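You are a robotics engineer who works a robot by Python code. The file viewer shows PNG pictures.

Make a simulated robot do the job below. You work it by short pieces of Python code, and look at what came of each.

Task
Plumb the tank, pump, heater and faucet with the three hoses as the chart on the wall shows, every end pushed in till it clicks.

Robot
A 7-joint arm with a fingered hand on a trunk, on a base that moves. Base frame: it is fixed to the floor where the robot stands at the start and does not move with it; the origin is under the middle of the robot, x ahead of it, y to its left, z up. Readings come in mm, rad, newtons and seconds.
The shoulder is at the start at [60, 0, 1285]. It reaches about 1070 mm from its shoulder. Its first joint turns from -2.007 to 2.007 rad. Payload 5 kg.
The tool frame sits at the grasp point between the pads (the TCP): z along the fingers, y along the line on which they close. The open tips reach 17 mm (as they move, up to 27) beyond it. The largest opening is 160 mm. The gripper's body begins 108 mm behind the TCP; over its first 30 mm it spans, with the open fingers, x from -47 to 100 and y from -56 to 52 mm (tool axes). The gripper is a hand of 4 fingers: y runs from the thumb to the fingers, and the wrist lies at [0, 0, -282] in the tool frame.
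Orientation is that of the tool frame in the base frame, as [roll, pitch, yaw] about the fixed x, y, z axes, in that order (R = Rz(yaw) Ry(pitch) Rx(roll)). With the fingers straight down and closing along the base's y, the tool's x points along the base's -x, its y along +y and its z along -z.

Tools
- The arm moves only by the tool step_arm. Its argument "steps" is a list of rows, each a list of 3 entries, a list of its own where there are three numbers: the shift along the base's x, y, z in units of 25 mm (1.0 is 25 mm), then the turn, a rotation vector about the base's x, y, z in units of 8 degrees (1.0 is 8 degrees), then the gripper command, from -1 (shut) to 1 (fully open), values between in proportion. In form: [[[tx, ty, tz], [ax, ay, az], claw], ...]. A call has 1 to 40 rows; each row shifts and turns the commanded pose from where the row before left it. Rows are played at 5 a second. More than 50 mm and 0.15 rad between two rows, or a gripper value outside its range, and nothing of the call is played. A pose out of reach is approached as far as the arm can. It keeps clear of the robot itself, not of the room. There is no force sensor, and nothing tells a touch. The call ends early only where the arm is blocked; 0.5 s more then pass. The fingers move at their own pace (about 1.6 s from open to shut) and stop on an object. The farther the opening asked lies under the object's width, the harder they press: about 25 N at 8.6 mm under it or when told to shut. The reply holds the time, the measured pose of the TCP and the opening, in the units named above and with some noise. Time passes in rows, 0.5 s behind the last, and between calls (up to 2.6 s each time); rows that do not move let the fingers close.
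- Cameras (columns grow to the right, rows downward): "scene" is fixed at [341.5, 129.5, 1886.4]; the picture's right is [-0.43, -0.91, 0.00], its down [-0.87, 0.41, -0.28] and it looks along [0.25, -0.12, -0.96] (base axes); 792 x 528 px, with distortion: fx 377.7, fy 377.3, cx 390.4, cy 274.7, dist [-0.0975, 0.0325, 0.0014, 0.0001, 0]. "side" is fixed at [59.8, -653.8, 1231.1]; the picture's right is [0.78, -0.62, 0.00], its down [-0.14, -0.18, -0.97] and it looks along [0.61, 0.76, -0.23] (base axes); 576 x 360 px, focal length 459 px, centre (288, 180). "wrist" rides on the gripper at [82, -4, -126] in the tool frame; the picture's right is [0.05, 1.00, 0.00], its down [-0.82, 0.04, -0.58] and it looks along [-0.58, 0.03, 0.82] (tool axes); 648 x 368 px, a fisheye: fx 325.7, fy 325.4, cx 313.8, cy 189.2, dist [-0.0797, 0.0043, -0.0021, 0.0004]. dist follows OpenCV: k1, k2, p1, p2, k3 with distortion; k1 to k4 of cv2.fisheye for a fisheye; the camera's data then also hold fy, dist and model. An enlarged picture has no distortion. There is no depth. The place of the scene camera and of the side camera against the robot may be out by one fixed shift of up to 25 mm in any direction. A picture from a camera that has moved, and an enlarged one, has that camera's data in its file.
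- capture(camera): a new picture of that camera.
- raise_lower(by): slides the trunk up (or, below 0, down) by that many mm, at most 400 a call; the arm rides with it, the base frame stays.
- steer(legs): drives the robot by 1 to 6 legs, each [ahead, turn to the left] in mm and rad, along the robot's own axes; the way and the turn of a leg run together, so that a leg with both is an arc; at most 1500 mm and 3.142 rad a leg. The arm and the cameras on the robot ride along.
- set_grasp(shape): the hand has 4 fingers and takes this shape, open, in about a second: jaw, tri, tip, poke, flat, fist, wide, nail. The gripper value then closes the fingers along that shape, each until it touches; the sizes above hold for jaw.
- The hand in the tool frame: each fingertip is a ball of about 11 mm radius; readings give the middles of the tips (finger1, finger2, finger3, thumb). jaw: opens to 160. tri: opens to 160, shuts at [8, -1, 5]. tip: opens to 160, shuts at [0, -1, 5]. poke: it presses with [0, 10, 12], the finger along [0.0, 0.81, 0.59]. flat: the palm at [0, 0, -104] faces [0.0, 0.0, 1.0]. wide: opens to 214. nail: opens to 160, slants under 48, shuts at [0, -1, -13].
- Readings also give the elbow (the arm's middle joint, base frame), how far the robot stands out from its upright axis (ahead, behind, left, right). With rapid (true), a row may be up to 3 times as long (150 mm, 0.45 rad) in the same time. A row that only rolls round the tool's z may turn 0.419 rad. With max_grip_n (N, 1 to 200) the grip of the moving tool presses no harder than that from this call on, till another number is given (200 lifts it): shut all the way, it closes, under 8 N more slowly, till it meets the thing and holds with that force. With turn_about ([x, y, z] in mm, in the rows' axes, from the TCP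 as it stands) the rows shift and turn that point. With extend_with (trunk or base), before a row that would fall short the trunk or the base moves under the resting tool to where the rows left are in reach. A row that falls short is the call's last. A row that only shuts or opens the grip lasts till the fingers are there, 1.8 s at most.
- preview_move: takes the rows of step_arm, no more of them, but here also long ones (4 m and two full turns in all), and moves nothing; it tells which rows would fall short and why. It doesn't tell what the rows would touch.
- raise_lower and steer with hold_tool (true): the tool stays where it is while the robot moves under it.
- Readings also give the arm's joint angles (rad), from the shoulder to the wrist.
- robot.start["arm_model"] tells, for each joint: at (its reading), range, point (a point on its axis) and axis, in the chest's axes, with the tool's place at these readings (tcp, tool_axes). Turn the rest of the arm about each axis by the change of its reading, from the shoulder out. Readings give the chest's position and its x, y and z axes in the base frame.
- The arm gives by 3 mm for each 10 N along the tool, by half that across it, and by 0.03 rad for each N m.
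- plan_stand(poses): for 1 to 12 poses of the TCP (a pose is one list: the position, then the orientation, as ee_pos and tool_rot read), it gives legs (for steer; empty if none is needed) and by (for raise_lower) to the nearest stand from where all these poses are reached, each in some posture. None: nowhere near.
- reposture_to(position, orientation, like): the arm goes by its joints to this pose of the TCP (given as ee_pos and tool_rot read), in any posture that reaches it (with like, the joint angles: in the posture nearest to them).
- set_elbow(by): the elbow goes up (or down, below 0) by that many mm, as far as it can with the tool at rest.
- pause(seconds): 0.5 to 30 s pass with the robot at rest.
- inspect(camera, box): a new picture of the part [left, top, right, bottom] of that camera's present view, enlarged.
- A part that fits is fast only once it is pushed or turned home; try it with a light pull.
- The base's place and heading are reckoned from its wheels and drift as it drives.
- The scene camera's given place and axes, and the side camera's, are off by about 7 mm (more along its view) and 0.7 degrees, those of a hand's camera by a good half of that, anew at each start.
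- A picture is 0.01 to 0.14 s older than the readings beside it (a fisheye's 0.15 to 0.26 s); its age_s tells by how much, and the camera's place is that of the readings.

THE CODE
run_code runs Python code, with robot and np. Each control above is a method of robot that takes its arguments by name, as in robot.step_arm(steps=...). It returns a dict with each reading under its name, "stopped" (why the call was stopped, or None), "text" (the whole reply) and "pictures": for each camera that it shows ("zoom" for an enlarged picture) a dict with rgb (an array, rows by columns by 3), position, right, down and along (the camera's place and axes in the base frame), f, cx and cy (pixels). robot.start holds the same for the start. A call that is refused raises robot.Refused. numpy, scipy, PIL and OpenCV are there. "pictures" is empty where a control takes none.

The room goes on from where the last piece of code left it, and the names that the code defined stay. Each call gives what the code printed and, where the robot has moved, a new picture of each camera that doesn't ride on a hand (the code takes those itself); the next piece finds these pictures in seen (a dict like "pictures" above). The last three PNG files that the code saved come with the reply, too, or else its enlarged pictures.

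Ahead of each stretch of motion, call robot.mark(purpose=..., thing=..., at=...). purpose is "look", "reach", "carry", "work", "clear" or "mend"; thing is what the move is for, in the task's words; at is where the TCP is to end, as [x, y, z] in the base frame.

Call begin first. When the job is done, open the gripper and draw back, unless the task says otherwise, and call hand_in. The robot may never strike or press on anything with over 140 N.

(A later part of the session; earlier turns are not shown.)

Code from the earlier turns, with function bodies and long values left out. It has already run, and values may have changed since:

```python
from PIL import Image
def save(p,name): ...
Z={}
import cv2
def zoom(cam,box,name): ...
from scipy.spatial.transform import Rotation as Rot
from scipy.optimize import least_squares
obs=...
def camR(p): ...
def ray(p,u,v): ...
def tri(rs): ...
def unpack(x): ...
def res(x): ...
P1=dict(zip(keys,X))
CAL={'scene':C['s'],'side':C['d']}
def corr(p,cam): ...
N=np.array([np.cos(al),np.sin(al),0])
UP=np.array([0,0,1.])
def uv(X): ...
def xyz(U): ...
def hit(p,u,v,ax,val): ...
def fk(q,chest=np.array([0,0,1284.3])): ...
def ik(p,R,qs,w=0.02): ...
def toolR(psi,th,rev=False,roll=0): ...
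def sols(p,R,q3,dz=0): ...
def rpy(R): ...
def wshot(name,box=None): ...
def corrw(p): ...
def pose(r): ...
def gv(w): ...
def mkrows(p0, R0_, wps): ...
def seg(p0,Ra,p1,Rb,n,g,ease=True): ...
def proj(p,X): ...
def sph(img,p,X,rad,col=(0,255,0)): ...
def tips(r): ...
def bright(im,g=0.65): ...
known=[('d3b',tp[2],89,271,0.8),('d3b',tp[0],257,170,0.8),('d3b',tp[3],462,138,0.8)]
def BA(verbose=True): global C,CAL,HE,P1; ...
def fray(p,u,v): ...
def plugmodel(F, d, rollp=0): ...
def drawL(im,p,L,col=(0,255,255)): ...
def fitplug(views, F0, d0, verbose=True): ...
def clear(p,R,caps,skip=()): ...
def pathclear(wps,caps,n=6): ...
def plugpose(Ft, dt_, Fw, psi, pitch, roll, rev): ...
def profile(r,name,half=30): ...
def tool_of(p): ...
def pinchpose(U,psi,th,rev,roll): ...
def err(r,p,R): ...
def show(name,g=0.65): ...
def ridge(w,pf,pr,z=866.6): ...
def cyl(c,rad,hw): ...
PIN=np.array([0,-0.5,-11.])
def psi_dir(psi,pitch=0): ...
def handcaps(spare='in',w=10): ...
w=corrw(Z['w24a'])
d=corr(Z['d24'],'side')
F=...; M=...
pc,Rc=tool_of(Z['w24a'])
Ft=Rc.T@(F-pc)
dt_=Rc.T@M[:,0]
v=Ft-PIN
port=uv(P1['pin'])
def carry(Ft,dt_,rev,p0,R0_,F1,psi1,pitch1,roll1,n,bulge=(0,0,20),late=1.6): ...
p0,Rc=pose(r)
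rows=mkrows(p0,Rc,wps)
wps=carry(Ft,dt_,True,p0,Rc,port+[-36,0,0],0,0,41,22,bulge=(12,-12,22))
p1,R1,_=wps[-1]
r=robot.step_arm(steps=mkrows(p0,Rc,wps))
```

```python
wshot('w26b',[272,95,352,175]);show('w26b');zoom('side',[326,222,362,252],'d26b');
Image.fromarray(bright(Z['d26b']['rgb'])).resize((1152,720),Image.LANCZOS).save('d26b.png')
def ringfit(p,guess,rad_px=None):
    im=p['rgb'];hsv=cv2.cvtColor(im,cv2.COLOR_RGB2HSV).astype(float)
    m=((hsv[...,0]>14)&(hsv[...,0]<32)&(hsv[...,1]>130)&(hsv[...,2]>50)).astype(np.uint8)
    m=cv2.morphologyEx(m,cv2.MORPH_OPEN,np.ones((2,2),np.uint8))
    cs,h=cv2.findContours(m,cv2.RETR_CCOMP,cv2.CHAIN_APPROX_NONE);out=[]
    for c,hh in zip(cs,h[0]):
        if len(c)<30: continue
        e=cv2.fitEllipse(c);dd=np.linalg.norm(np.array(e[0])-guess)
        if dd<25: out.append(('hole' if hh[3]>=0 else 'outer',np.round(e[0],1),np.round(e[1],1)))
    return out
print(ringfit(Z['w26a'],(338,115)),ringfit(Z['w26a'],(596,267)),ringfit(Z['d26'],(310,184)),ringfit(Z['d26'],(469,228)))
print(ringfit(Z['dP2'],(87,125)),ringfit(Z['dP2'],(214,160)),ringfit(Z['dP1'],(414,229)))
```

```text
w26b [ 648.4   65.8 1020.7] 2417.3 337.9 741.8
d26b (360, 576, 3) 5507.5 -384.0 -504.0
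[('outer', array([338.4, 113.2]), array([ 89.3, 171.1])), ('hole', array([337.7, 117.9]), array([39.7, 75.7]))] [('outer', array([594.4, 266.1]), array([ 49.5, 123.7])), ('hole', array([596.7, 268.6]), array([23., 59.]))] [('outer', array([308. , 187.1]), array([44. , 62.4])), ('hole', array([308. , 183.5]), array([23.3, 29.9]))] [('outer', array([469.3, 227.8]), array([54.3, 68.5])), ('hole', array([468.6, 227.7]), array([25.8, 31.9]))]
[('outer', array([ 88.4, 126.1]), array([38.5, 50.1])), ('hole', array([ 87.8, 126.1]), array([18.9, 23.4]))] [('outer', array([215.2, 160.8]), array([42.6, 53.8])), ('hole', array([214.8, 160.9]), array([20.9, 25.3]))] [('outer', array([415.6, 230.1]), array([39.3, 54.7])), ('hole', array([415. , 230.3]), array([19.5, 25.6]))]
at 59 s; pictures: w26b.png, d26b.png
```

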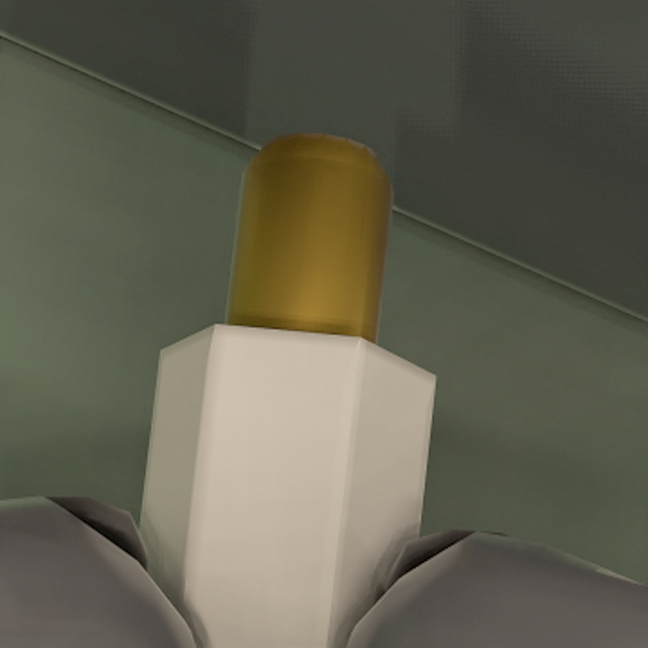

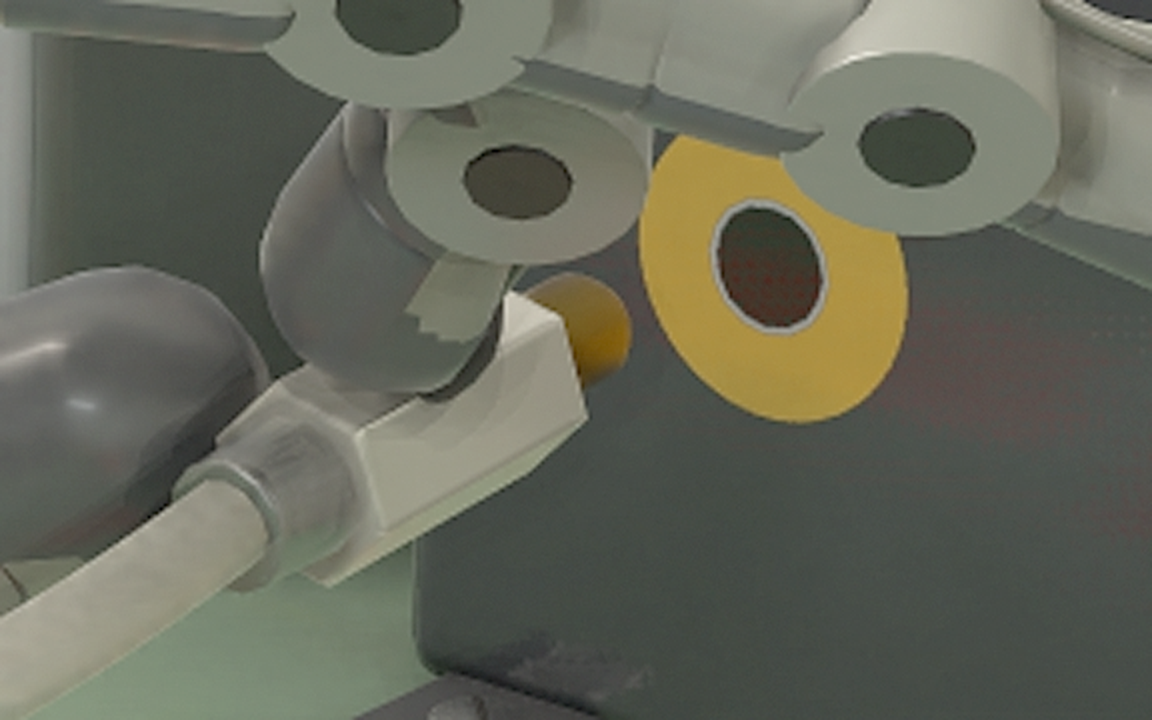

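```python
WP={}
def BA(verbose=True):
    global P1,CAL,HE,WP
    keys=list(obs)
    names=sorted({n for o in obs.values() for n,_,_ in o}|{k[0] for k in known})
    wp=sorted({tuple(Z[n]['position']) for n in names if n[0]=='w'});nw=len(wp)
    def cam(n,x):
        p=Z[n];R=camR(p);o=np.array(p['position'],float)
        if n[0]=='w':
            j=21+6*wp.index(tuple(p['position']))
            return o+R@x[12:15]+x[j:j+3],Rot.from_rotvec(x[j+3:j+6]).as_matrix()@R@Rot.from_rotvec(x[15:18]).as_matrix()
        j=0 if n[0]=='s' else 6
        return o+x[j:j+3]+x[18:21],Rot.from_rotvec(x[j+3:j+6]).as_matrix()@R
    def res(x):
        X=x[21+6*nw:].reshape(-1,3);r=[];cs={n:cam(n,x) for n in names}
        for k,Xk in zip(keys,X):
            for n,u,v in obs[k]:
                p=Z[n];o,R=cs[n];q=R.T@(Xk-o);sg=3.0 if k.endswith('t') and k[1] in 'LR' else 1.0
                sg*=max(0.7,0.2*p['f']/np.linalg.norm(Xk-p['position']))
                r+=[(q[0]/q[2]*p['f']+p['cx']-u)/sg,(q[1]/q[2]*p['f']+p['cy']-v)/sg]
        for n,Xk,u,v,sm in known:
            p=Z[n];o,R=cs[n];q=R.T@(Xk-o);sg=2*sm*p['f']/np.linalg.norm(Xk-p['position'])
            r+=[(q[0]/q[2]*p['f']+p['cx']-u)/sg,(q[1]/q[2]*p['f']+p['cy']-v)/sg]
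        r+=list(x[0:3]/5)+list(x[3:6]/0.008)+list(x[6:9]/5)+list(x[9:12]/0.008)+list(x[12:15]/3)+list(x[15:18]/0.005)+list(x[18:21]/12)
        r+=list((x[21:21+6*nw].reshape(-1,6)/np.array([1,1,1,.004,.004,.004])).ravel())
        zs=[X[keys.index('s%d'%i)][2] for i in range(1,9)];r+=list((np.array(zs)-np.mean(zs))/0.2)
        zs=[X[keys.index(k)][2] for k in ('tank','cold','hot','pin','pout','fau')];r+=list((np.array(zs)-np.mean(zs))/0.15)
        zs=[X[i][2] for i,k in enumerate(keys) if k[-1] in 'tf' and len(k)==3 and k[1] in 'LR'];r+=list((np.array(zs)-np.mean(zs))/0.5)
        return np.array(r)
    x0=np.r_[np.zeros(21+6*nw),np.array([P1[k] if k in P1 else tri([ray(Z[n],u,v) for n,u,v in obs[k]])[0] for k in keys]).ravel()]
    s=least_squares(res,x0,x_scale='jac');x=s.x
    P1=dict(zip(keys,x[21+6*nw:].reshape(-1,3)))
    CAL={'scene':(x[0:3]+x[18:21],x[3:6]),'side':(x[6:9]+x[18:21],x[9:12])};HE=(x[12:15],x[15:18])
    WP={k:x[21+6*i:27+6*i] for i,k in enumerate(wp)}
    print('rms %.2f max %.2f'%(np.sqrt(np.mean(s.fun**2)),np.abs(s.fun).max()),'HE',HE[0],HE[1]*1000)
    if verbose:
        for k in ('tank','cold','hot','pin','pout','fau','s5','rRf'): print(k,uv(P1[k]))
        for k,v in WP.items(): print(np.array(k),uv(v[:3]),uv(v[3:])*1000)
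def corrw(p):
    q=dict(p);R=camR(p);x=WP.get(tuple(p['position']),np.zeros(6))
    q['position']=np.array(p['position'])+R@HE[0]+x[:3];q['right'],q['down'],q['along']=(Rot.from_rotvec(x[3:]).as_matrix()@R@Rot.from_rotvec(HE[1]).as_matrix()).T;return q
obs['pin']+=[('w26a',338,117.5),('d26b',384.5,133.5)];obs['pout']+=[('w26a',596.5,268.5),('d26',468.8,227.7)]
obs['s5']+=[('w26a',63,182),('d26',250,272)];obs['s6']+=[('w26a',490,358),('d26',506,353)]
obs['fau'].append(('w9a',294,18.5));obs['s8'].append(('w9a',349,114))
BA()
def fitplug(views,F0,d0,roll0=0,verbose=True):
    d=d0/np.linalg.norm(d0);s_=np.cross(UP,d);s_/=np.linalg.norm(s_);u=np.cross(d,s_);M0=np.stack([d,s_,u],1)@Rot.from_rotvec([np.deg2rad(roll0),0,0]).as_matrix()
    def frame(x): return x[:3],Rot.from_rotvec(x[3:6]).as_matrix()@M0
    def res(x):
        F,M=frame(x);o=[]
        for p,L in views:
            for it in L:
                loc,px=it[:2];wt=np.array(it[2]) if len(it)>2 else 1
                X=F+M@np.array(loc,float);o+=list((proj(p,X)-px)*np.linalg.norm(X-p['position'])/p['f']/0.25*wt)
        return np.r_[o,x[3:6]/0.3,(x[:3]-F0)/20]
    s=least_squares(res,np.r_[F0,0,0,0]);F,M=frame(s.x);dd=uv(M[:,0])
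    if verbose: print('F',uv(F),'tip',uv(F+14*M[:,0]),'psi %.1f pitch %.1f roll %.1f'%(np.degrees(np.arctan2(dd[1],dd[0])),np.degrees(np.arcsin(dd[2])),np.degrees(np.arcsin(M[2,1]))),'res',np.round(s.fun[:-6]*0.25,1))
    return F,M
VW=(corrw(Z['w26b']),[((0,4.62,8),(216,324)),((0,-4.62,8),(362,338)),((0,9.24,0),(161,351)),((0,-9.24,0),(436,376)),((11.5,0,0),(317.5,186.5),(1,0.1))])
VW2=(corrw(Z['w26a']),[((-40,0,0),(276,575),(1,0.1))])
VS=(corr(Z['d26b'],'side'),[(l,(u/2,v/2)) for l,(u,v) in [((0,-9.24,0),(561,317)),((0,-4.62,-8),(587,417)),((0,4.62,-8),(529,473)),((-30,-9.24,0),(357,432)),((-30,-4.62,-8),(386,531)),((-30,4.62,-8),(329,587)),((-30,4.62,8),(217,440))]])
F,M=fitplug([VW,VW2,VS],xyz((697,-138,907)),psi_dir(0),-41)
print('port',uv(P1['pin']))
pc,Rc=tool_of(Z['w26a']);Ft=Rc.T@(F-pc);dt_=Rc.T@M[:,0];print('in tool',Ft,dt_,'lean',np.degrees(np.arctan2(dt_[2],dt_[0])))
```

```text
rms 0.60 max 2.49 HE [ 1.    1.37 -1.33] [-1.44  5.86  2.81]
tank [733.61 199.56 907.09]
cold [733.43  63.38 907.11]
hot [733.31 -17.15 907.09]
pin [ 733.26 -137.86  907.09]
pout [ 733.13 -218.34  907.08]
fau [ 732.84 -348.2   907.04]
s5 [ 725.22 -113.4   860.88]
rRf [ 648.38 -362.58  866.24]
[ 369.3 -268.2 1378.2] [ 0.02 -0.03 -0.72] [2.4  0.74 0.36]
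[ 576.9 -220.9 1216. ] [-0.32 -0.15  0.25] [-0.96  2.03  0.97]
[ 648.4   65.8 1020.7] [-0.16  0.59 -0.44] [-0.88  3.15  0.91]
[ 708.9 -236.  1072.5] [-0.46  0.31  0.18] [ 0.95  1.07 -4.96]
[ 717.  -297.1 1035.8] [0.55 0.39 0.58] [ 1.7  -1.12 -0.64]
[ 745.  -160.  1045.6] [ 0.04 -0.66  0.04] [ 0.77 -1.93  0.77]
F [ 696.54 -135.54  906.66] tip [ 710.51 -134.97  907.39] psi 2.3 pitch 3.0 roll -47.8 res [-0.  -0.1  0.1 -0.3  0.1 -0.2  0.5 -0.4  0.1  0.   0.6  0.  -0.2 -0.2  0.1  0.1 -0.2  0.4 -0.  -0.3  0.   0.4 -0.3  0.6 -0.8  0.2]
port [ 733.26 -137.86  907.09]
in tool [ 9.6  -0.47 16.1 ] [0.77 0.06 0.64] lean 39.93615818009967
at 59 s; pictures: none, as the robot has not moved
```

```python
def align_rows(F,M,pc,port,gap,n,g=-1,psi=0,pitch=0):
    d=M[:,0];dn_=psi_dir(psi,pitch);ax=np.cross(d,dn_);Rr=Rot.from_rotvec(ax/np.linalg.norm(ax)*np.arcsin(np.linalg.norm(ax))).as_matrix()
    tip=F+14*d;tgt=port-gap*N;p1=tgt+Rr@(pc-tip)
    print('shift',uv(p1-pc),'tip shift',uv(tgt-tip));return mkrows(pc,np.eye(3),seg(pc,np.eye(3),p1,Rr,n,g)),p1,Rr
rows,p1,Rr=align_rows(F,M,pc,P1['pin'],5,5)
robot.mark(purpose='carry',thing='white hose, right end to the pump inlet',at=p1.round().tolist())
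r=robot.step_arm(steps=rows);err(r,p1,Rr@Rc)
wshot('w27b',[268,85,358,175]);show('w27b');zoom('side',[330,220,366,250],'d27b');
def show2(name,g=0.65): Image.fromarray(bright(Z[name]['rgb'],g)).resize((1152,720),Image.LANCZOS).save(name+'.png')
show2('d27b')
```

```text
shift [18.1  -1.6   1.36] tip shift [17.75 -2.9  -0.3 ]
err [ 0.04 -3.1  -0.44] [ 1.66  0.24 -0.66] chest tilt [0.3 0.1] width 4.1
w27b [ 676.8   67.8 1023.1] 2207.6 329.8 744.5
d27b (360, 576, 3) 5507.5 -432.0 -480.0
at 61 s; pictures: scene, side, w27b.png, d27b.png
```

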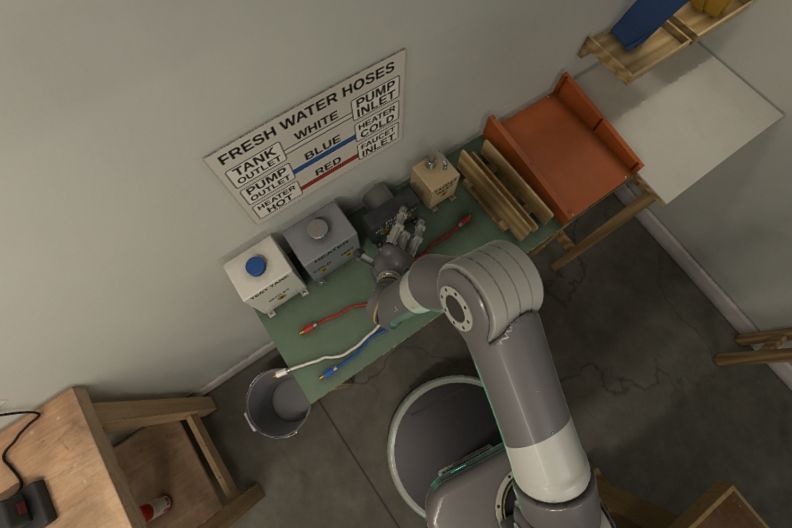

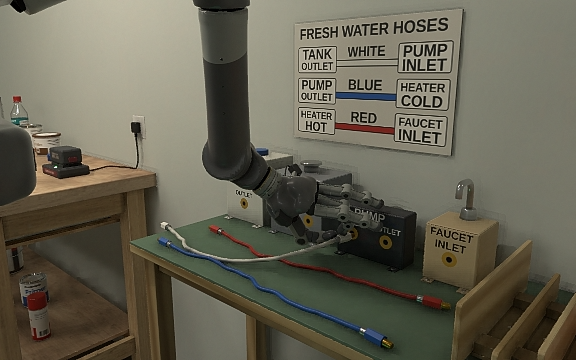

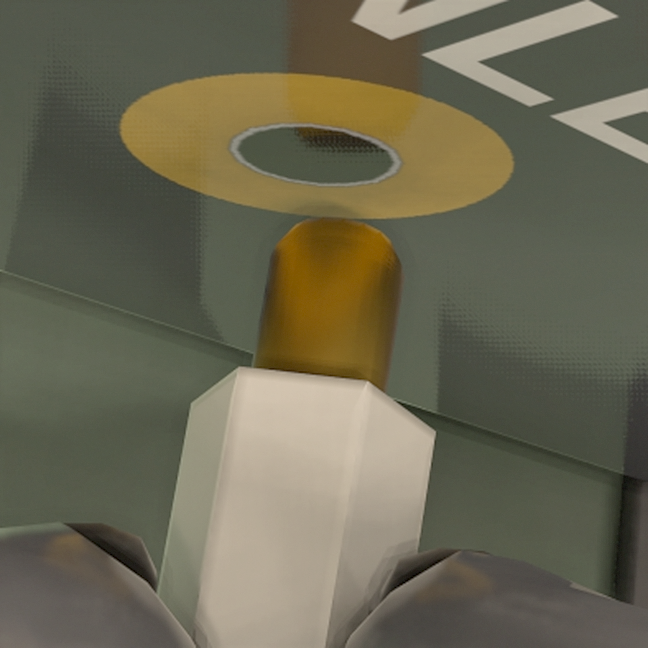

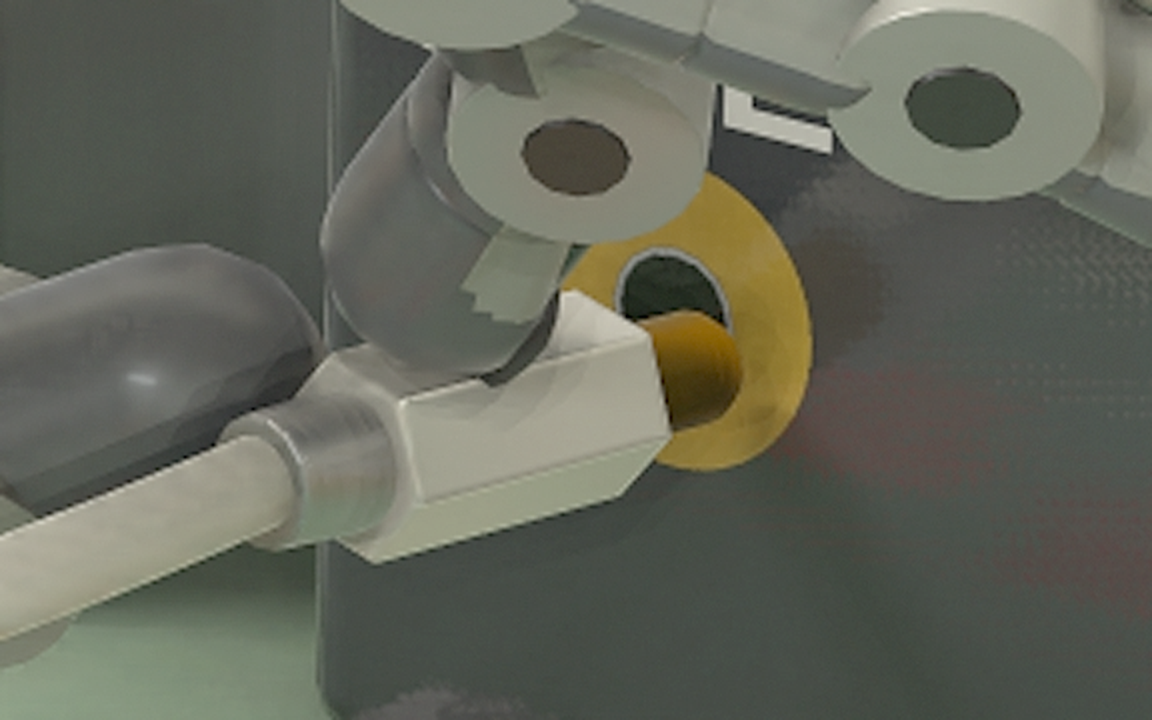

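```python
def anchor(p,px,X):
    # shift a camera sideways so that point X falls on pixel px
    q=dict(p);o,d=ray(p,*px);v=X-o;q['position']=o+(v-(v@d)*d);print('anchor shift',uv(q['position']-o));return q
HX={'TL':(4.62,8),'TR':(-4.62,8),'L':(9.24,0),'R':(-9.24,0),'BR':(-4.62,-8),'BL':(4.62,-8)}
def hv(sc=1,**kw): return [((0 if k[0]=='f' else -30,)+HX[k[1:]],(v[0]/sc,v[1]/sc)) for k,v in kw.items()]
w=anchor(corrw(Z['w27b']),(316,154),P1['pin'])
VW=(w,hv(fTL=(239,367),fTR=(368,381),fL=(191,404),fR=(436,432))+[((11.5,0,0),(337.5,263),(1,0.1))])
VS=(corr(Z['d27b'],'side'),hv(2,fR=(650,333),fBR=(669,435),fBL=(622,495),fTR=(577,291),rR=(404,402),rBR=(422,503),rBL=(376,563),rTR=(329,357)))
F,M=fitplug([VW,VS],xyz((714,-138,907)),psi_dir(0),-45);print('port',uv(P1['pin']),proj(VS[0],P1['pin'])*2)
pc,Rc=tool_of(Z['w27b']);Ft=Rc.T@(F-pc);dt_=Rc.T@M[:,0];print('in tool',Ft,dt_,'lean',np.degrees(np.arctan2(dt_[2],dt_[0])))
print(uv(pc),uv(r['ee_pos']))
```

```text
anchor shift [ 0.62  1.13 -0.67]
F [ 715.41 -141.91  905.38] tip [ 729.27 -143.74  904.73] psi -7.5 pitch -2.6 roll -51.3 res [-0.1 -0.1  0.1 -0.2  0.3 -0.2  0.6 -0.4  0.4  0.  -0.2  0.   0.1  0.4 -0.5  0.6 -0.7 -0.1  0.  -0.4  0.5  0.3 -0.2  0.5 -0.2 -0.3]
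port [ 733.26 -137.86  907.09] [673.67 314.01]
in tool [ 8.23  0.66 18.39] [0.68 0.12 0.72] lean 46.881065496638534
[ 697.28 -136.44  912.29] [ 696.67 -138.05  912.3 ]
at 61 s; pictures: none, as the robot has not moved
```

```python
rows,p1,Rr=align_rows(F,M,pc,P1['pin'],3.5,4,psi=-1.5,pitch=-0.5)
r=robot.step_arm(steps=rows+[[[0,0,0],[0,0,0],-1]]);err(r,p1,Rr@Rc)
wshot('w28b',[268,85,358,175]);show('w28b');zoom('side',[330,220,366,250],'d28b');show2('d28b')
```

```text
shift [-0.35  2.48  1.14] tip shift [0.49 5.87 2.36]
err [-0.3  -0.55  2.27] [-3.54  3.64  1.11] chest tilt [0.1 0.1] width 4.8
w28b [ 662.3   66.4 1024.4] 2207.6 329.8 744.5
d28b (360, 576, 3) 5507.5 -432.0 -480.0
at 63 s; pictures: scene, side, w28b.png, d28b.png
```

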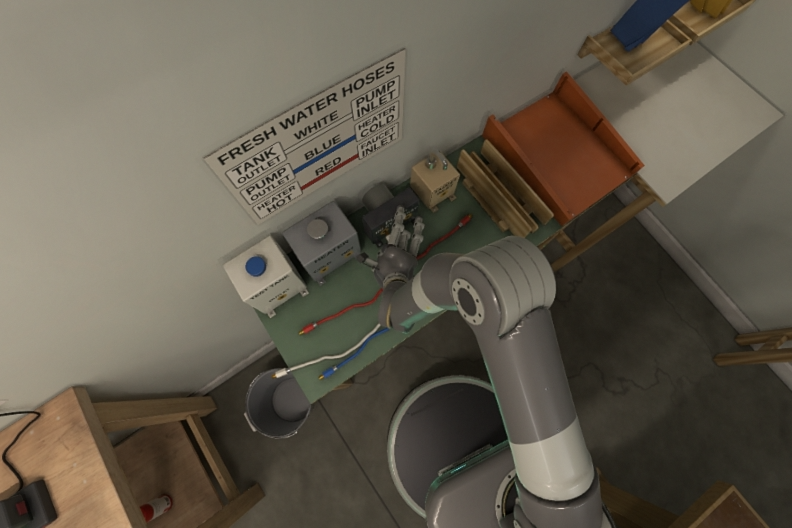

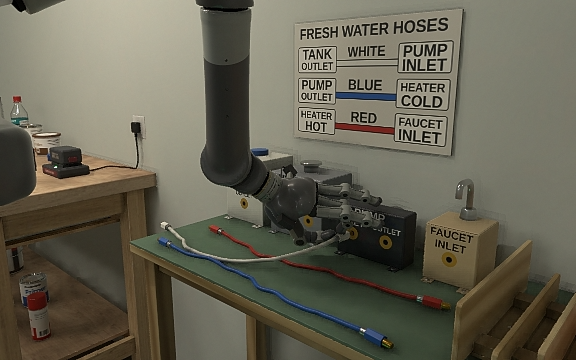

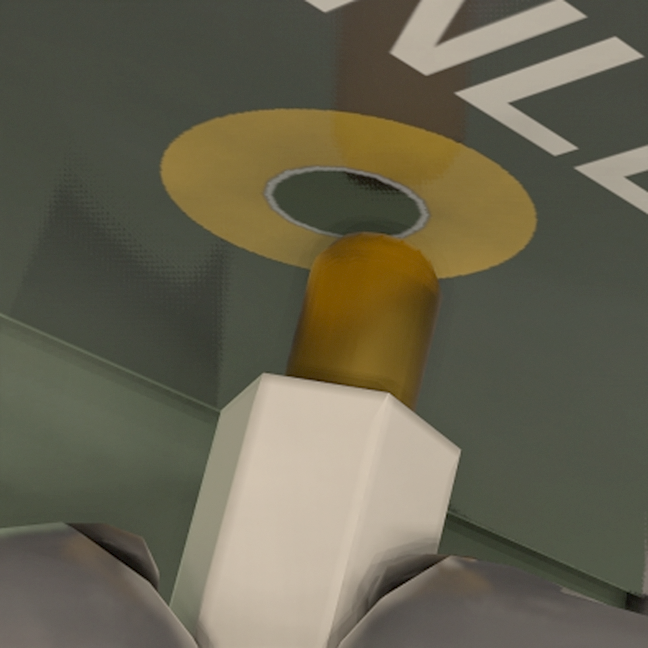

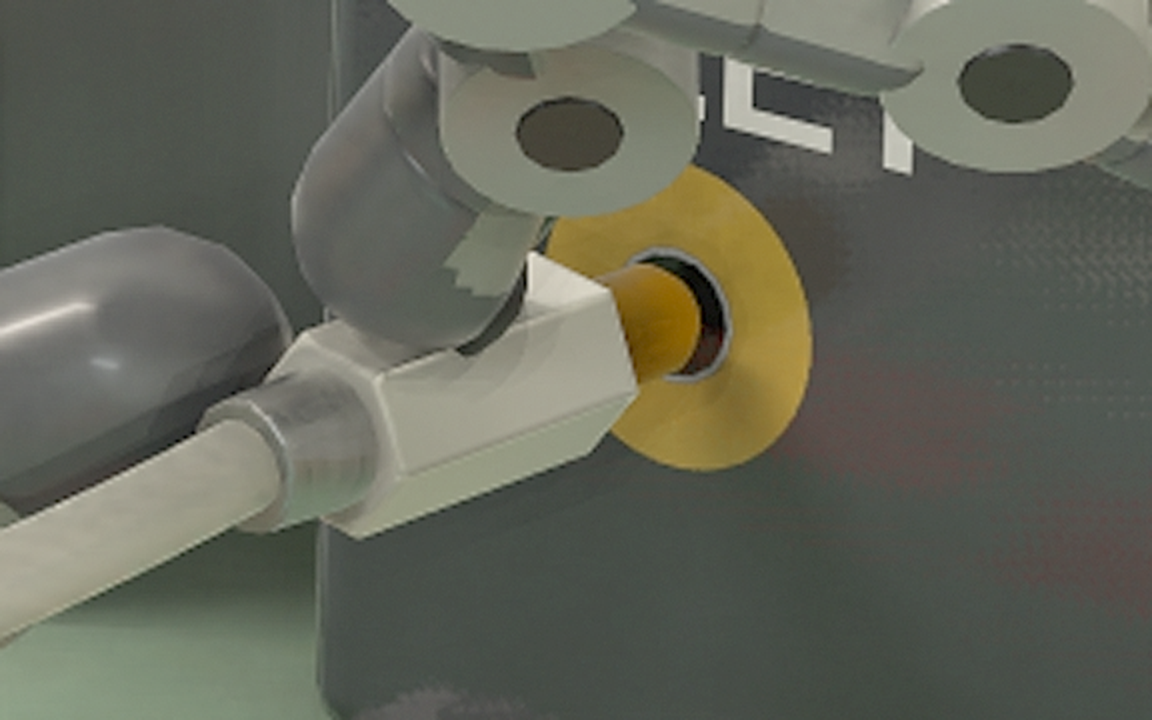

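```python
w=anchor(corrw(Z['w28b']),(347,203),P1['pin'])
VW=(w,hv(fTL=(264,374),fTR=(387,393),fL=(221,410),fR=(461,451))+[((11.5,0,0),(374,277),(1,0.1))])
VS=(corr(Z['d28b'],'side'),hv(2,fR=(611,290),fBR=(637,392),fBL=(590,454),fTR=(531,253),rR=(381,379),rBR=(405,477),rBL=(360,538),rTR=(305,333)))
F,M=fitplug([VW,VS],xyz((714,-138,907)),psi_dir(0),-45);print('port',uv(P1['pin']))
pc,Rc=tool_of(Z['w28b']);Ft=Rc.T@(F-pc);dt_=Rc.T@M[:,0];print('in tool',Ft,dt_,'lean',np.degrees(np.arctan2(dt_[2],dt_[0])))
print(uv(pc),uv(r['ee_pos']))
```

```text
anchor shift [ 1.    0.75 -0.05]
F [ 715.27 -138.75  908.86] tip [ 729.2  -140.08  909.06] psi -5.5 pitch 0.8 roll -51.2 res [-0.3  0.1  0.1  0.2 -0.4  0.1 -0.   0.  -0.2  0.1  0.4 -0.2  0.6  0.   0.  -0.   0.3 -0.6 -0.1 -0.4  0.3  0.3 -0.3  0.5 -0.5 -0.2]
port [ 733.26 -137.86  907.09]
in tool [ 7.19  2.88 18.79] [0.65 0.19 0.73] lean 48.43265063340948
[ 696.64 -132.83  914.41] [ 696.62 -134.5   915.7 ]
at 63 s; pictures: none, as the robot has not moved
```

```python
def shift(U,n=2,g=-1,hold=1,**kw):
    global r
    p0,Rc=pose(r);dv=xyz(U)
    r=robot.step_arm(steps=[[(dv/25/n).tolist(),[0,0,0],g]]*n+[[[0,0,0],[0,0,0],g]]*hold,**kw)
    print('t',r['time_s'],'moved',uv(np.array(r['ee_pos'])-p0),'at',uv(r['ee_pos']),'tilt',np.array(r['chest axes'])[2][:2]*1000,'width',r['gripper_width'],r['stopped'])
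robot.mark(purpose='work',thing='white hose, right end into the pump inlet',at=(np.array(r['ee_pos'])+xyz((18,0,-2))).round().tolist())
shift((3,2.2,-1.8))
wshot('w29b',[268,85,358,175]);show('w29b');zoom('side',[330,220,366,250],'d29b');show2('d29b')
```

```text
t 63.5 moved [ 3.03  1.85 -3.2 ] at [ 699.65 -132.66  912.5 ] tilt [0.1 0. ] width 4.8 None
w29b [ 665.    67.4 1021.4] 2207.6 329.8 744.5
d29b (360, 576, 3) 5507.5 -432.0 -480.0
at 64 s; pictures: scene, side, w29b.png, d29b.png
```

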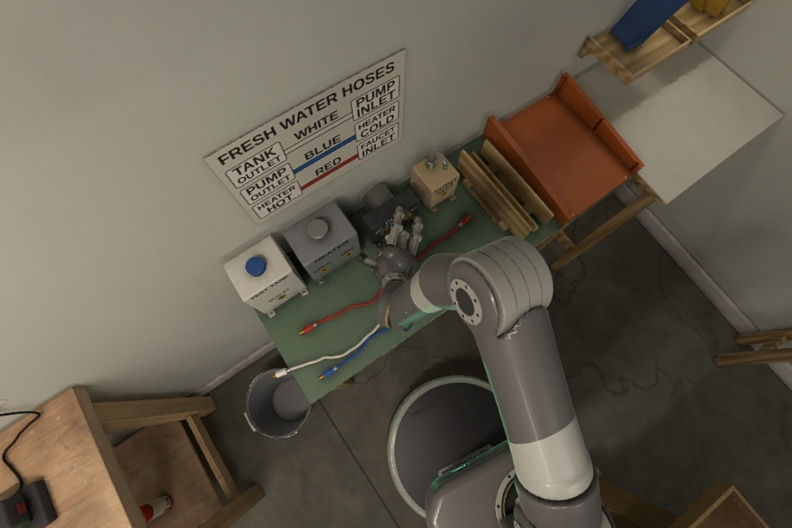

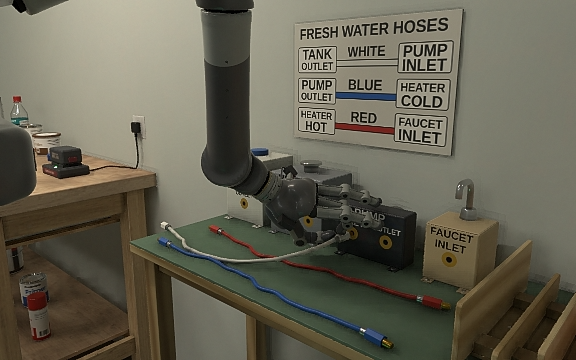

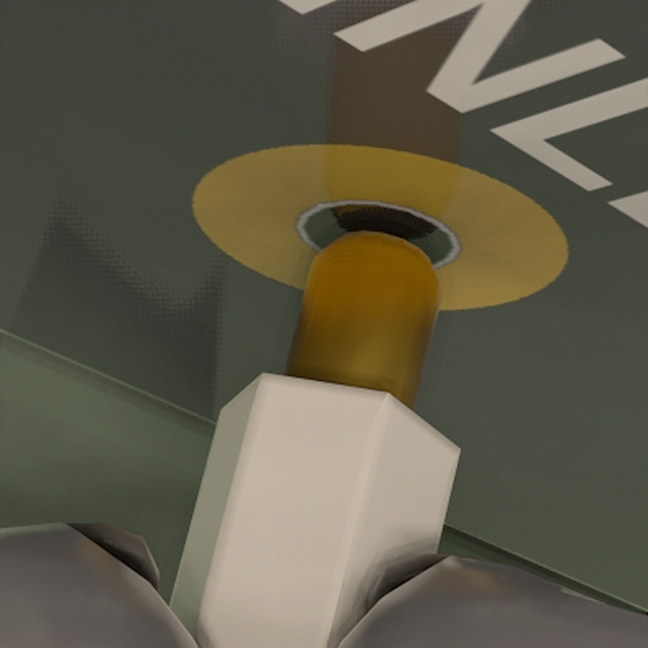

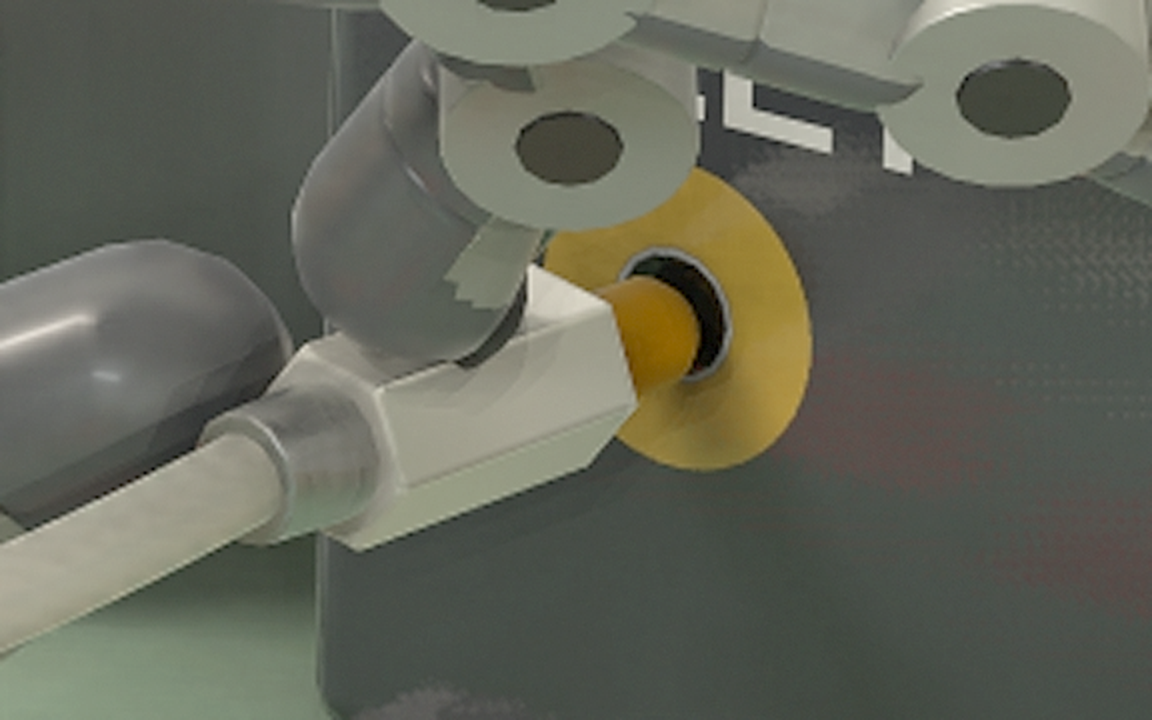

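```python
shift((9,-1.6,0),n=4)
wshot('w30b',[268,85,358,175]);show('w30b');zoom('side',[330,220,366,250],'d30b');show2('d30b')
```

```text
t 65.0 moved [ 6.57 -1.35  1.2 ] at [ 706.22 -134.    913.7 ] tilt [-0.2  0.1] width 4.9 None
w30b [ 672.6   68.4 1022.6] 2207.6 329.8 744.5
d30b (360, 576, 3) 5507.5 -432.0 -480.0
at 65 s; pictures: scene, side, w30b.png, d30b.png
```

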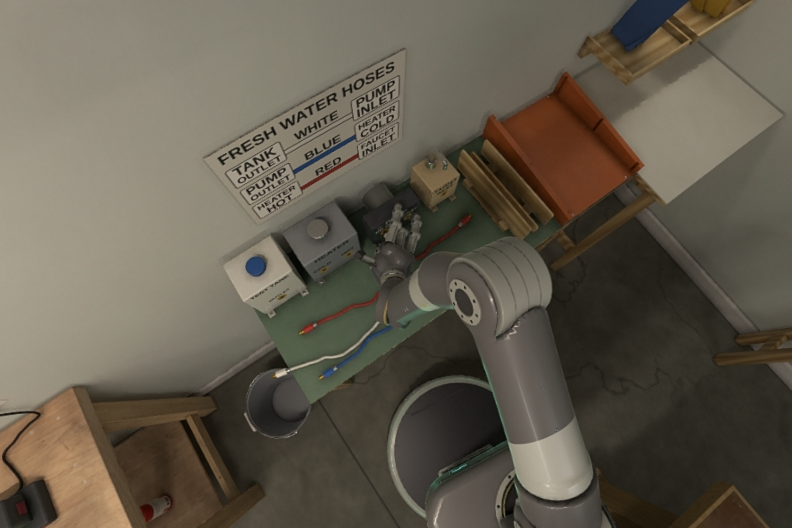

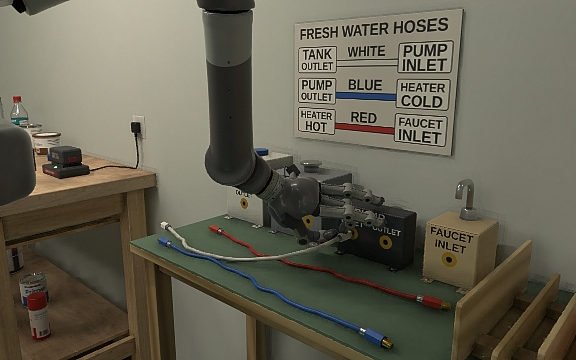

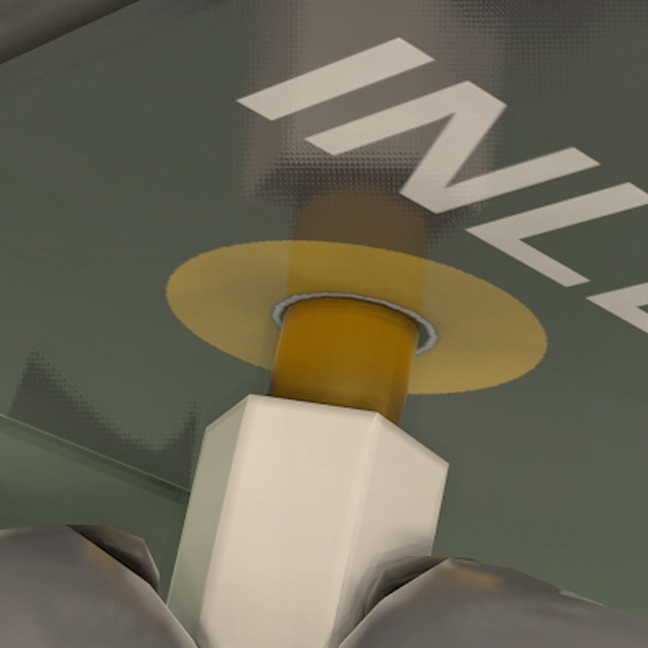

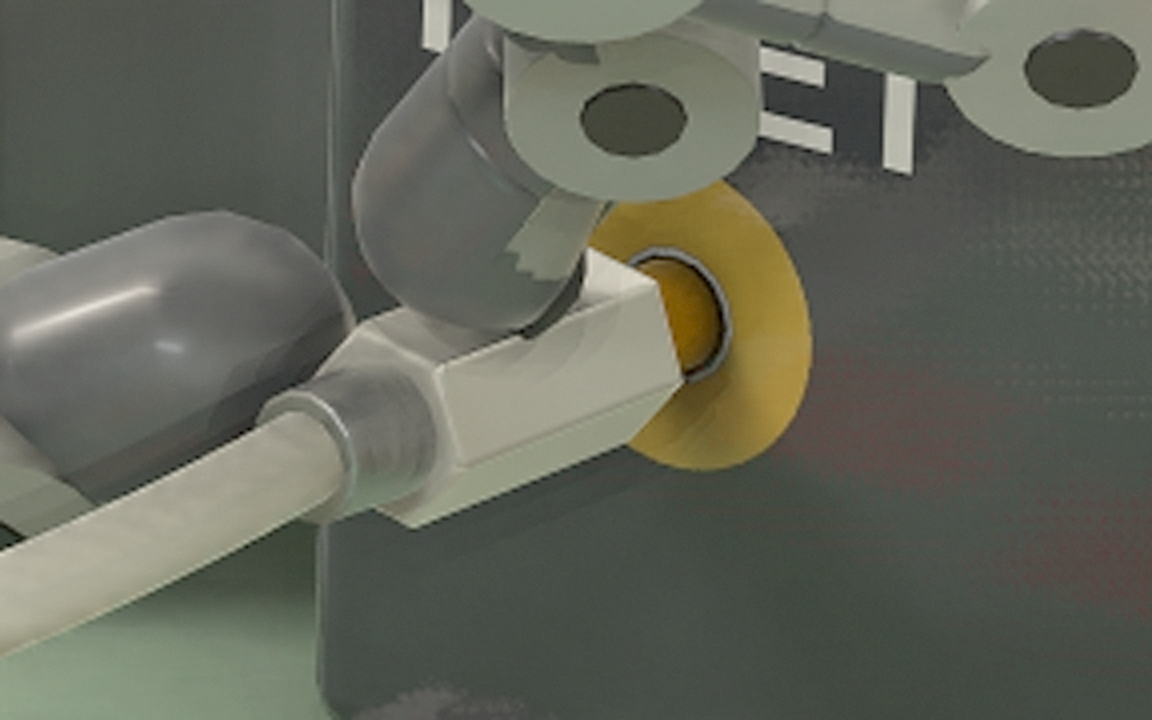

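```python
w=anchor(corrw(Z['w30b']),(355,325),P1['pin'])
VW=(w,hv(fTL=(250,394),fTR=(376,412),fL=(205,429),fR=(448,464)))
VS=(corr(Z['d30b'],'side'),hv(2,fR=(658,280),fBR=(682,381),fTR=(590,249),rR=(440,367),rBR=(461,467),rBL=(414,527),rTR=(361,322)))
F,M=fitplug([VW,VS],xyz((722,-138,907)),psi_dir(0),-45);print('port',uv(P1['pin']))
```

```text
anchor shift [ 0.63  1.1  -0.64]
F [ 723.82 -137.38  906.59] tip [ 737.79 -138.27  906.4 ] psi -3.6 pitch -0.8 roll -50.9 res [-0.1 -0.   0.2 -0.2 -0.1  0.1  0.3 -0.2  0.4  0.3  0.6  0.6 -0.9 -0.6 -0.1 -0.4  0.4  0.2 -0.3  0.4 -0.4 -0.2]
port [ 733.26 -137.86  907.09]
at 65 s; pictures: none, as the robot has not moved
```

```python
shift((7,-2,-0.5),n=4,max_grip_n=25)
wshot('w31b',[268,85,358,175]);show('w31b');zoom('side',[330,220,366,250],'d31b');show2('d31b')
```

```text
t 66.1 moved [ 4.32 -2.1  -1.7 ] at [ 710.54 -136.11  912.  ] tilt [-0.9  0. ] width 3.5 None
w31b [ 677.5   68.4 1022.6] 2207.6 329.8 744.5
d31b (360, 576, 3) 5507.5 -432.0 -480.0
at 66 s; pictures: scene, side, w31b.png, d31b.png
```

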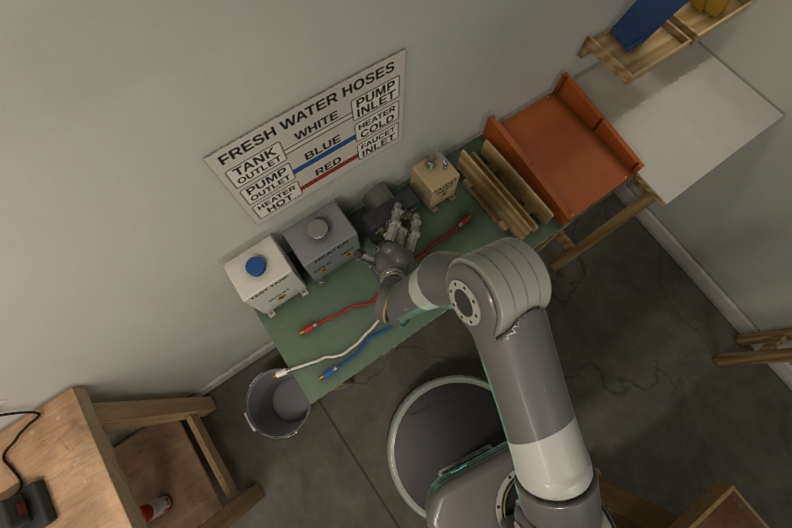

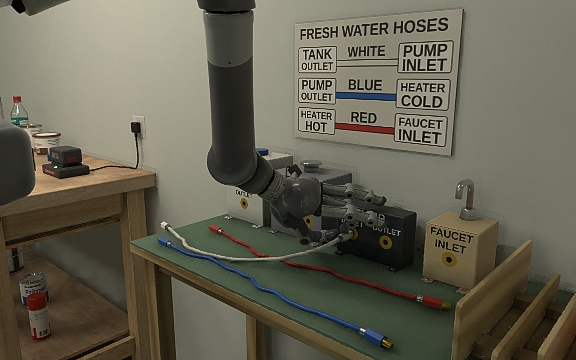

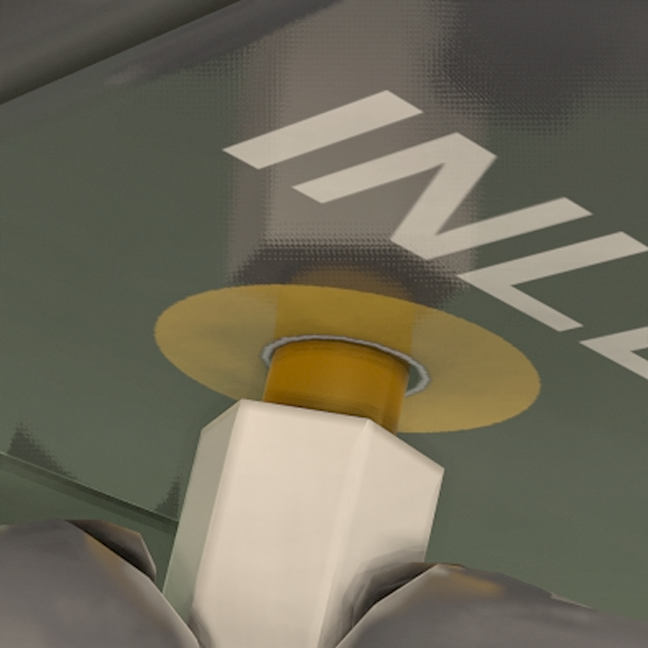

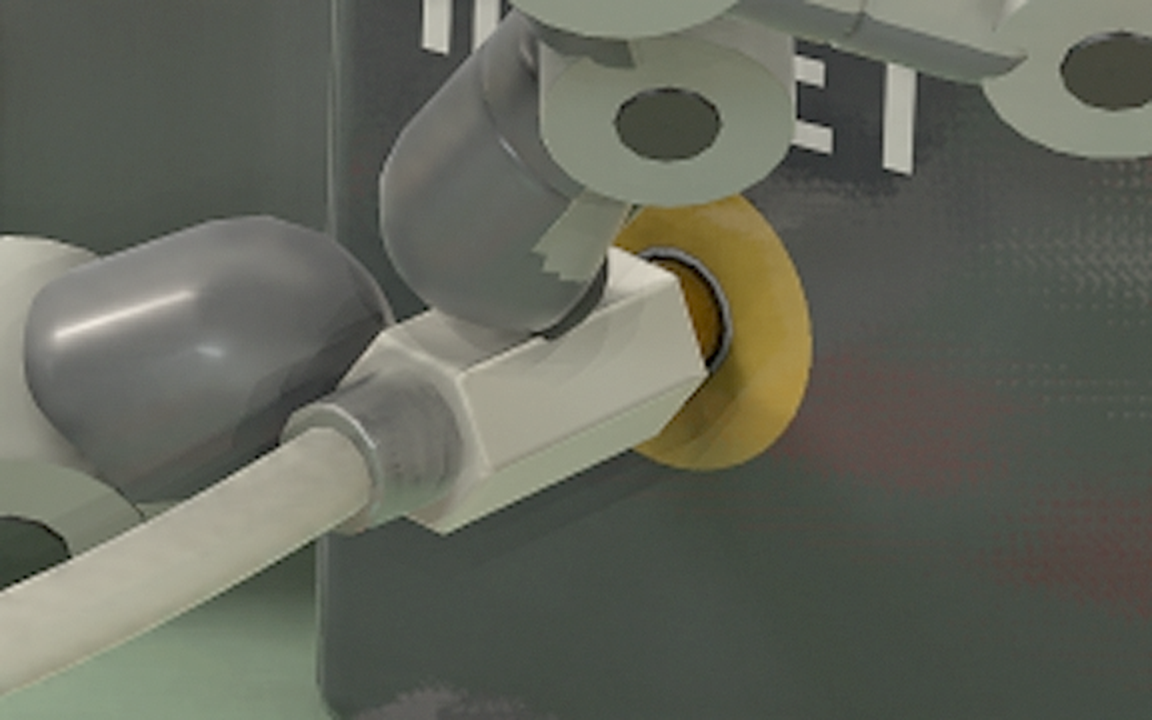

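```python
shift((6,0,0.5),n=3)
wshot('w32b',[268,85,358,175]);show('w32b');zoom('side',[330,220,366,250],'d32b');show2('d32b')
```

```text
t 67.4 moved [8.32 0.1  1.  ] at [ 718.86 -136.01  913.  ] tilt [-0.6  0. ] width 3.1 None
w32b [ 684.8   69.1 1022.2] 2207.6 329.8 744.5
d32b (360, 576, 3) 5507.5 -432.0 -480.0
at 68 s; pictures: scene, side, w32b.png, d32b.png
```

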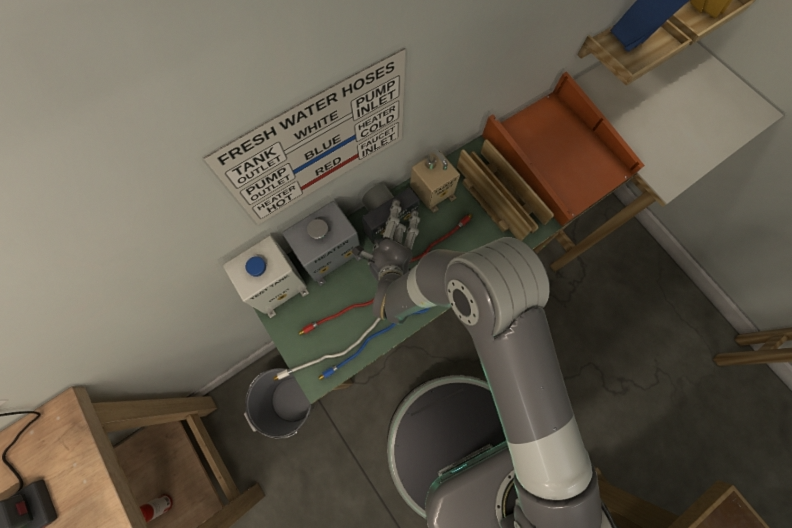

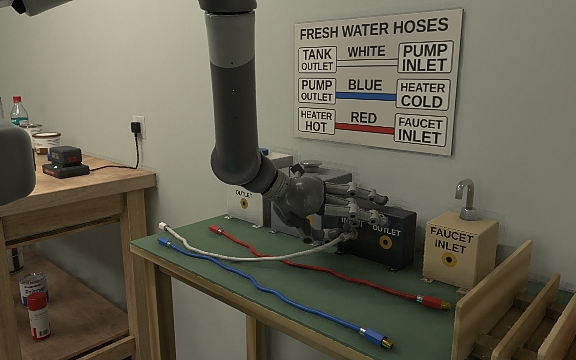

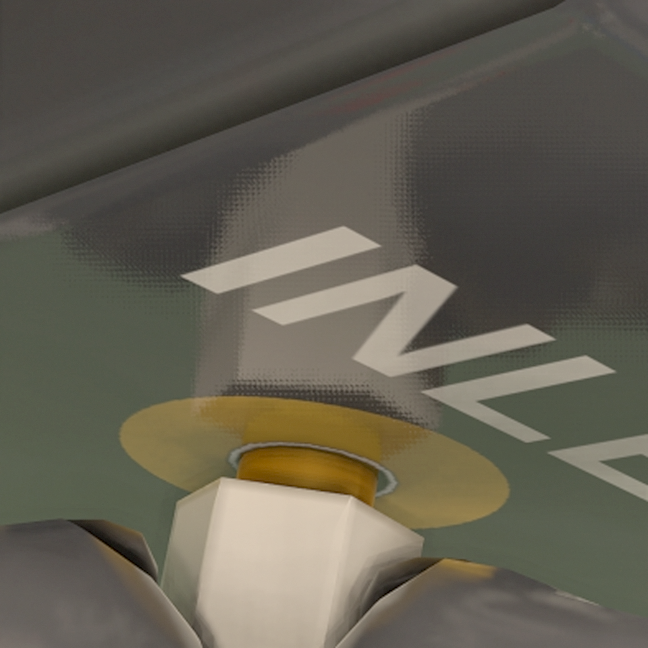

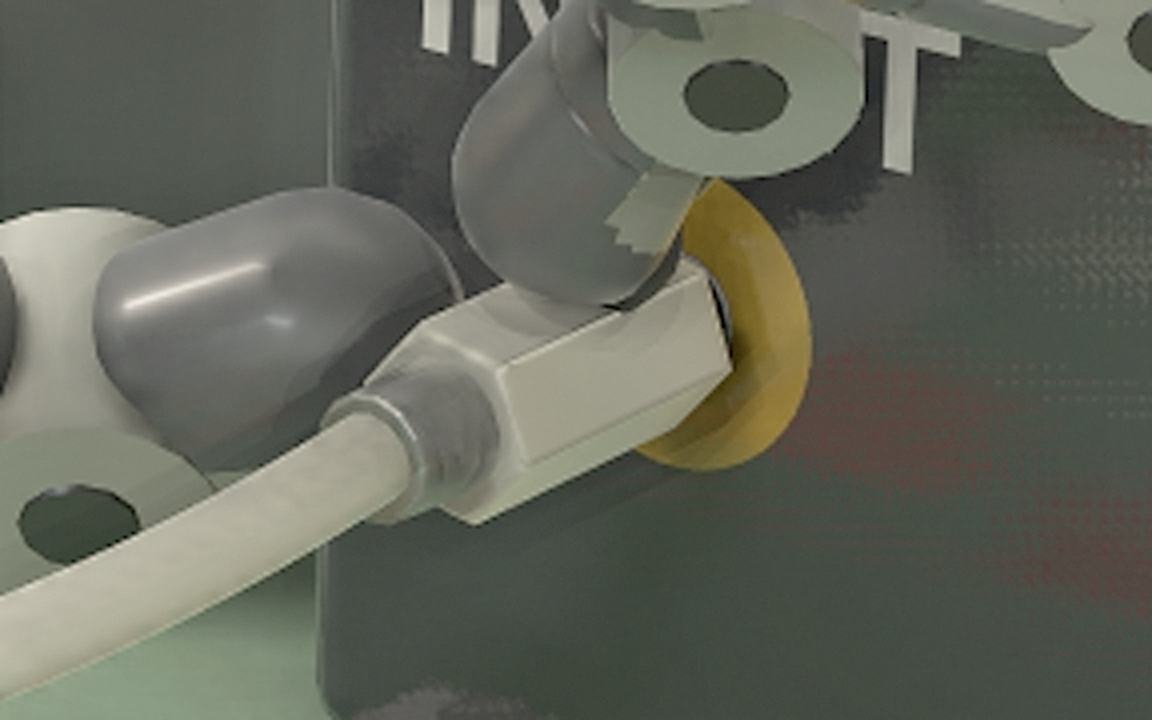

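```python
w=anchor(corrw(Z['w32b']),(313,470),P1['pin'])
VW=(w,hv(fTL=(222,477),fTR=(352,496),fL=(177,502),fR=(424,541)))
VS=(corr(Z['d32b'],'side'),hv(2,fR=(707,272),fBR=(731,371),rR=(504,369),rBR=(527,466),rBL=(477,524),rTR=(427,322)))
F,M=fitplug([VW,VS],xyz((728,-138,907)),psi_dir(0),-45);print('port',uv(P1['pin']))
pc,Rc=tool_of(Z['w32b']);Ft=Rc.T@(F-pc);dt_=Rc.T@M[:,0];v=Ft-PIN;print('in tool',Ft,dt_,'s',v@dt_,'offset',np.linalg.norm(v-(v@dt_)*dt_))
pathclear([(pc,Rc,0)],handcaps('in'))
```

```text
anchor shift [ 0.31  0.25 -0.09]
F [ 729.53 -137.66  906.71] tip [ 743.53 -137.55  906.95] psi 0.4 pitch 1.0 roll -48.0 res [-0.   0.1  0.2 -0.  -0.2  0.1  0.2 -0.4  0.  -0.2  0.2  0.2  0.2 -0.4  0.5  0.4 -0.5  0.4 -0.7 -0.2]
port [ 733.26 -137.86  907.09]
in tool [ 2.56  0.62 12.14] [0.71 0.12 0.69] s 18.00170647262058 offset 14.808059648640205
[(('spare+30', 'pump'), np.float64(7.8), 0), (('f2', 'pump'), np.float64(8.5), 0), (('spare-30', 'pump'), np.float64(9.5), 0), (('thumb', 'pump'), np.float64(10.3), 0), (('thumb', 'table'), np.float64(20.5), 0), (('cam', 'heater'), np.float64(30.4), 0)]
at 68 s; pictures: none, as the robot has not moved
```

```python
dn2=uv(-M[:,2]);print(dn2)
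shift(np.array([4.5,0,0])+1.5*dn2,n=3)
wshot('w33b',[268,85,358,175]);show('w33b');zoom('side',[330,220,366,250],'d33b');show2('d33b')
```

```text
[ 0.02 -0.74 -0.67]
t 68.5 moved [ 1.75 -0.48  1.1 ] at [ 720.61 -136.49  914.1 ] tilt [-1.2  0. ] width 2.9 None
w33b [ 687.    68.3 1023.3] 2207.6 329.8 744.5
d33b (360, 576, 3) 5507.5 -432.0 -480.0
at 69 s; pictures: scene, side, w33b.png, d33b.png
```

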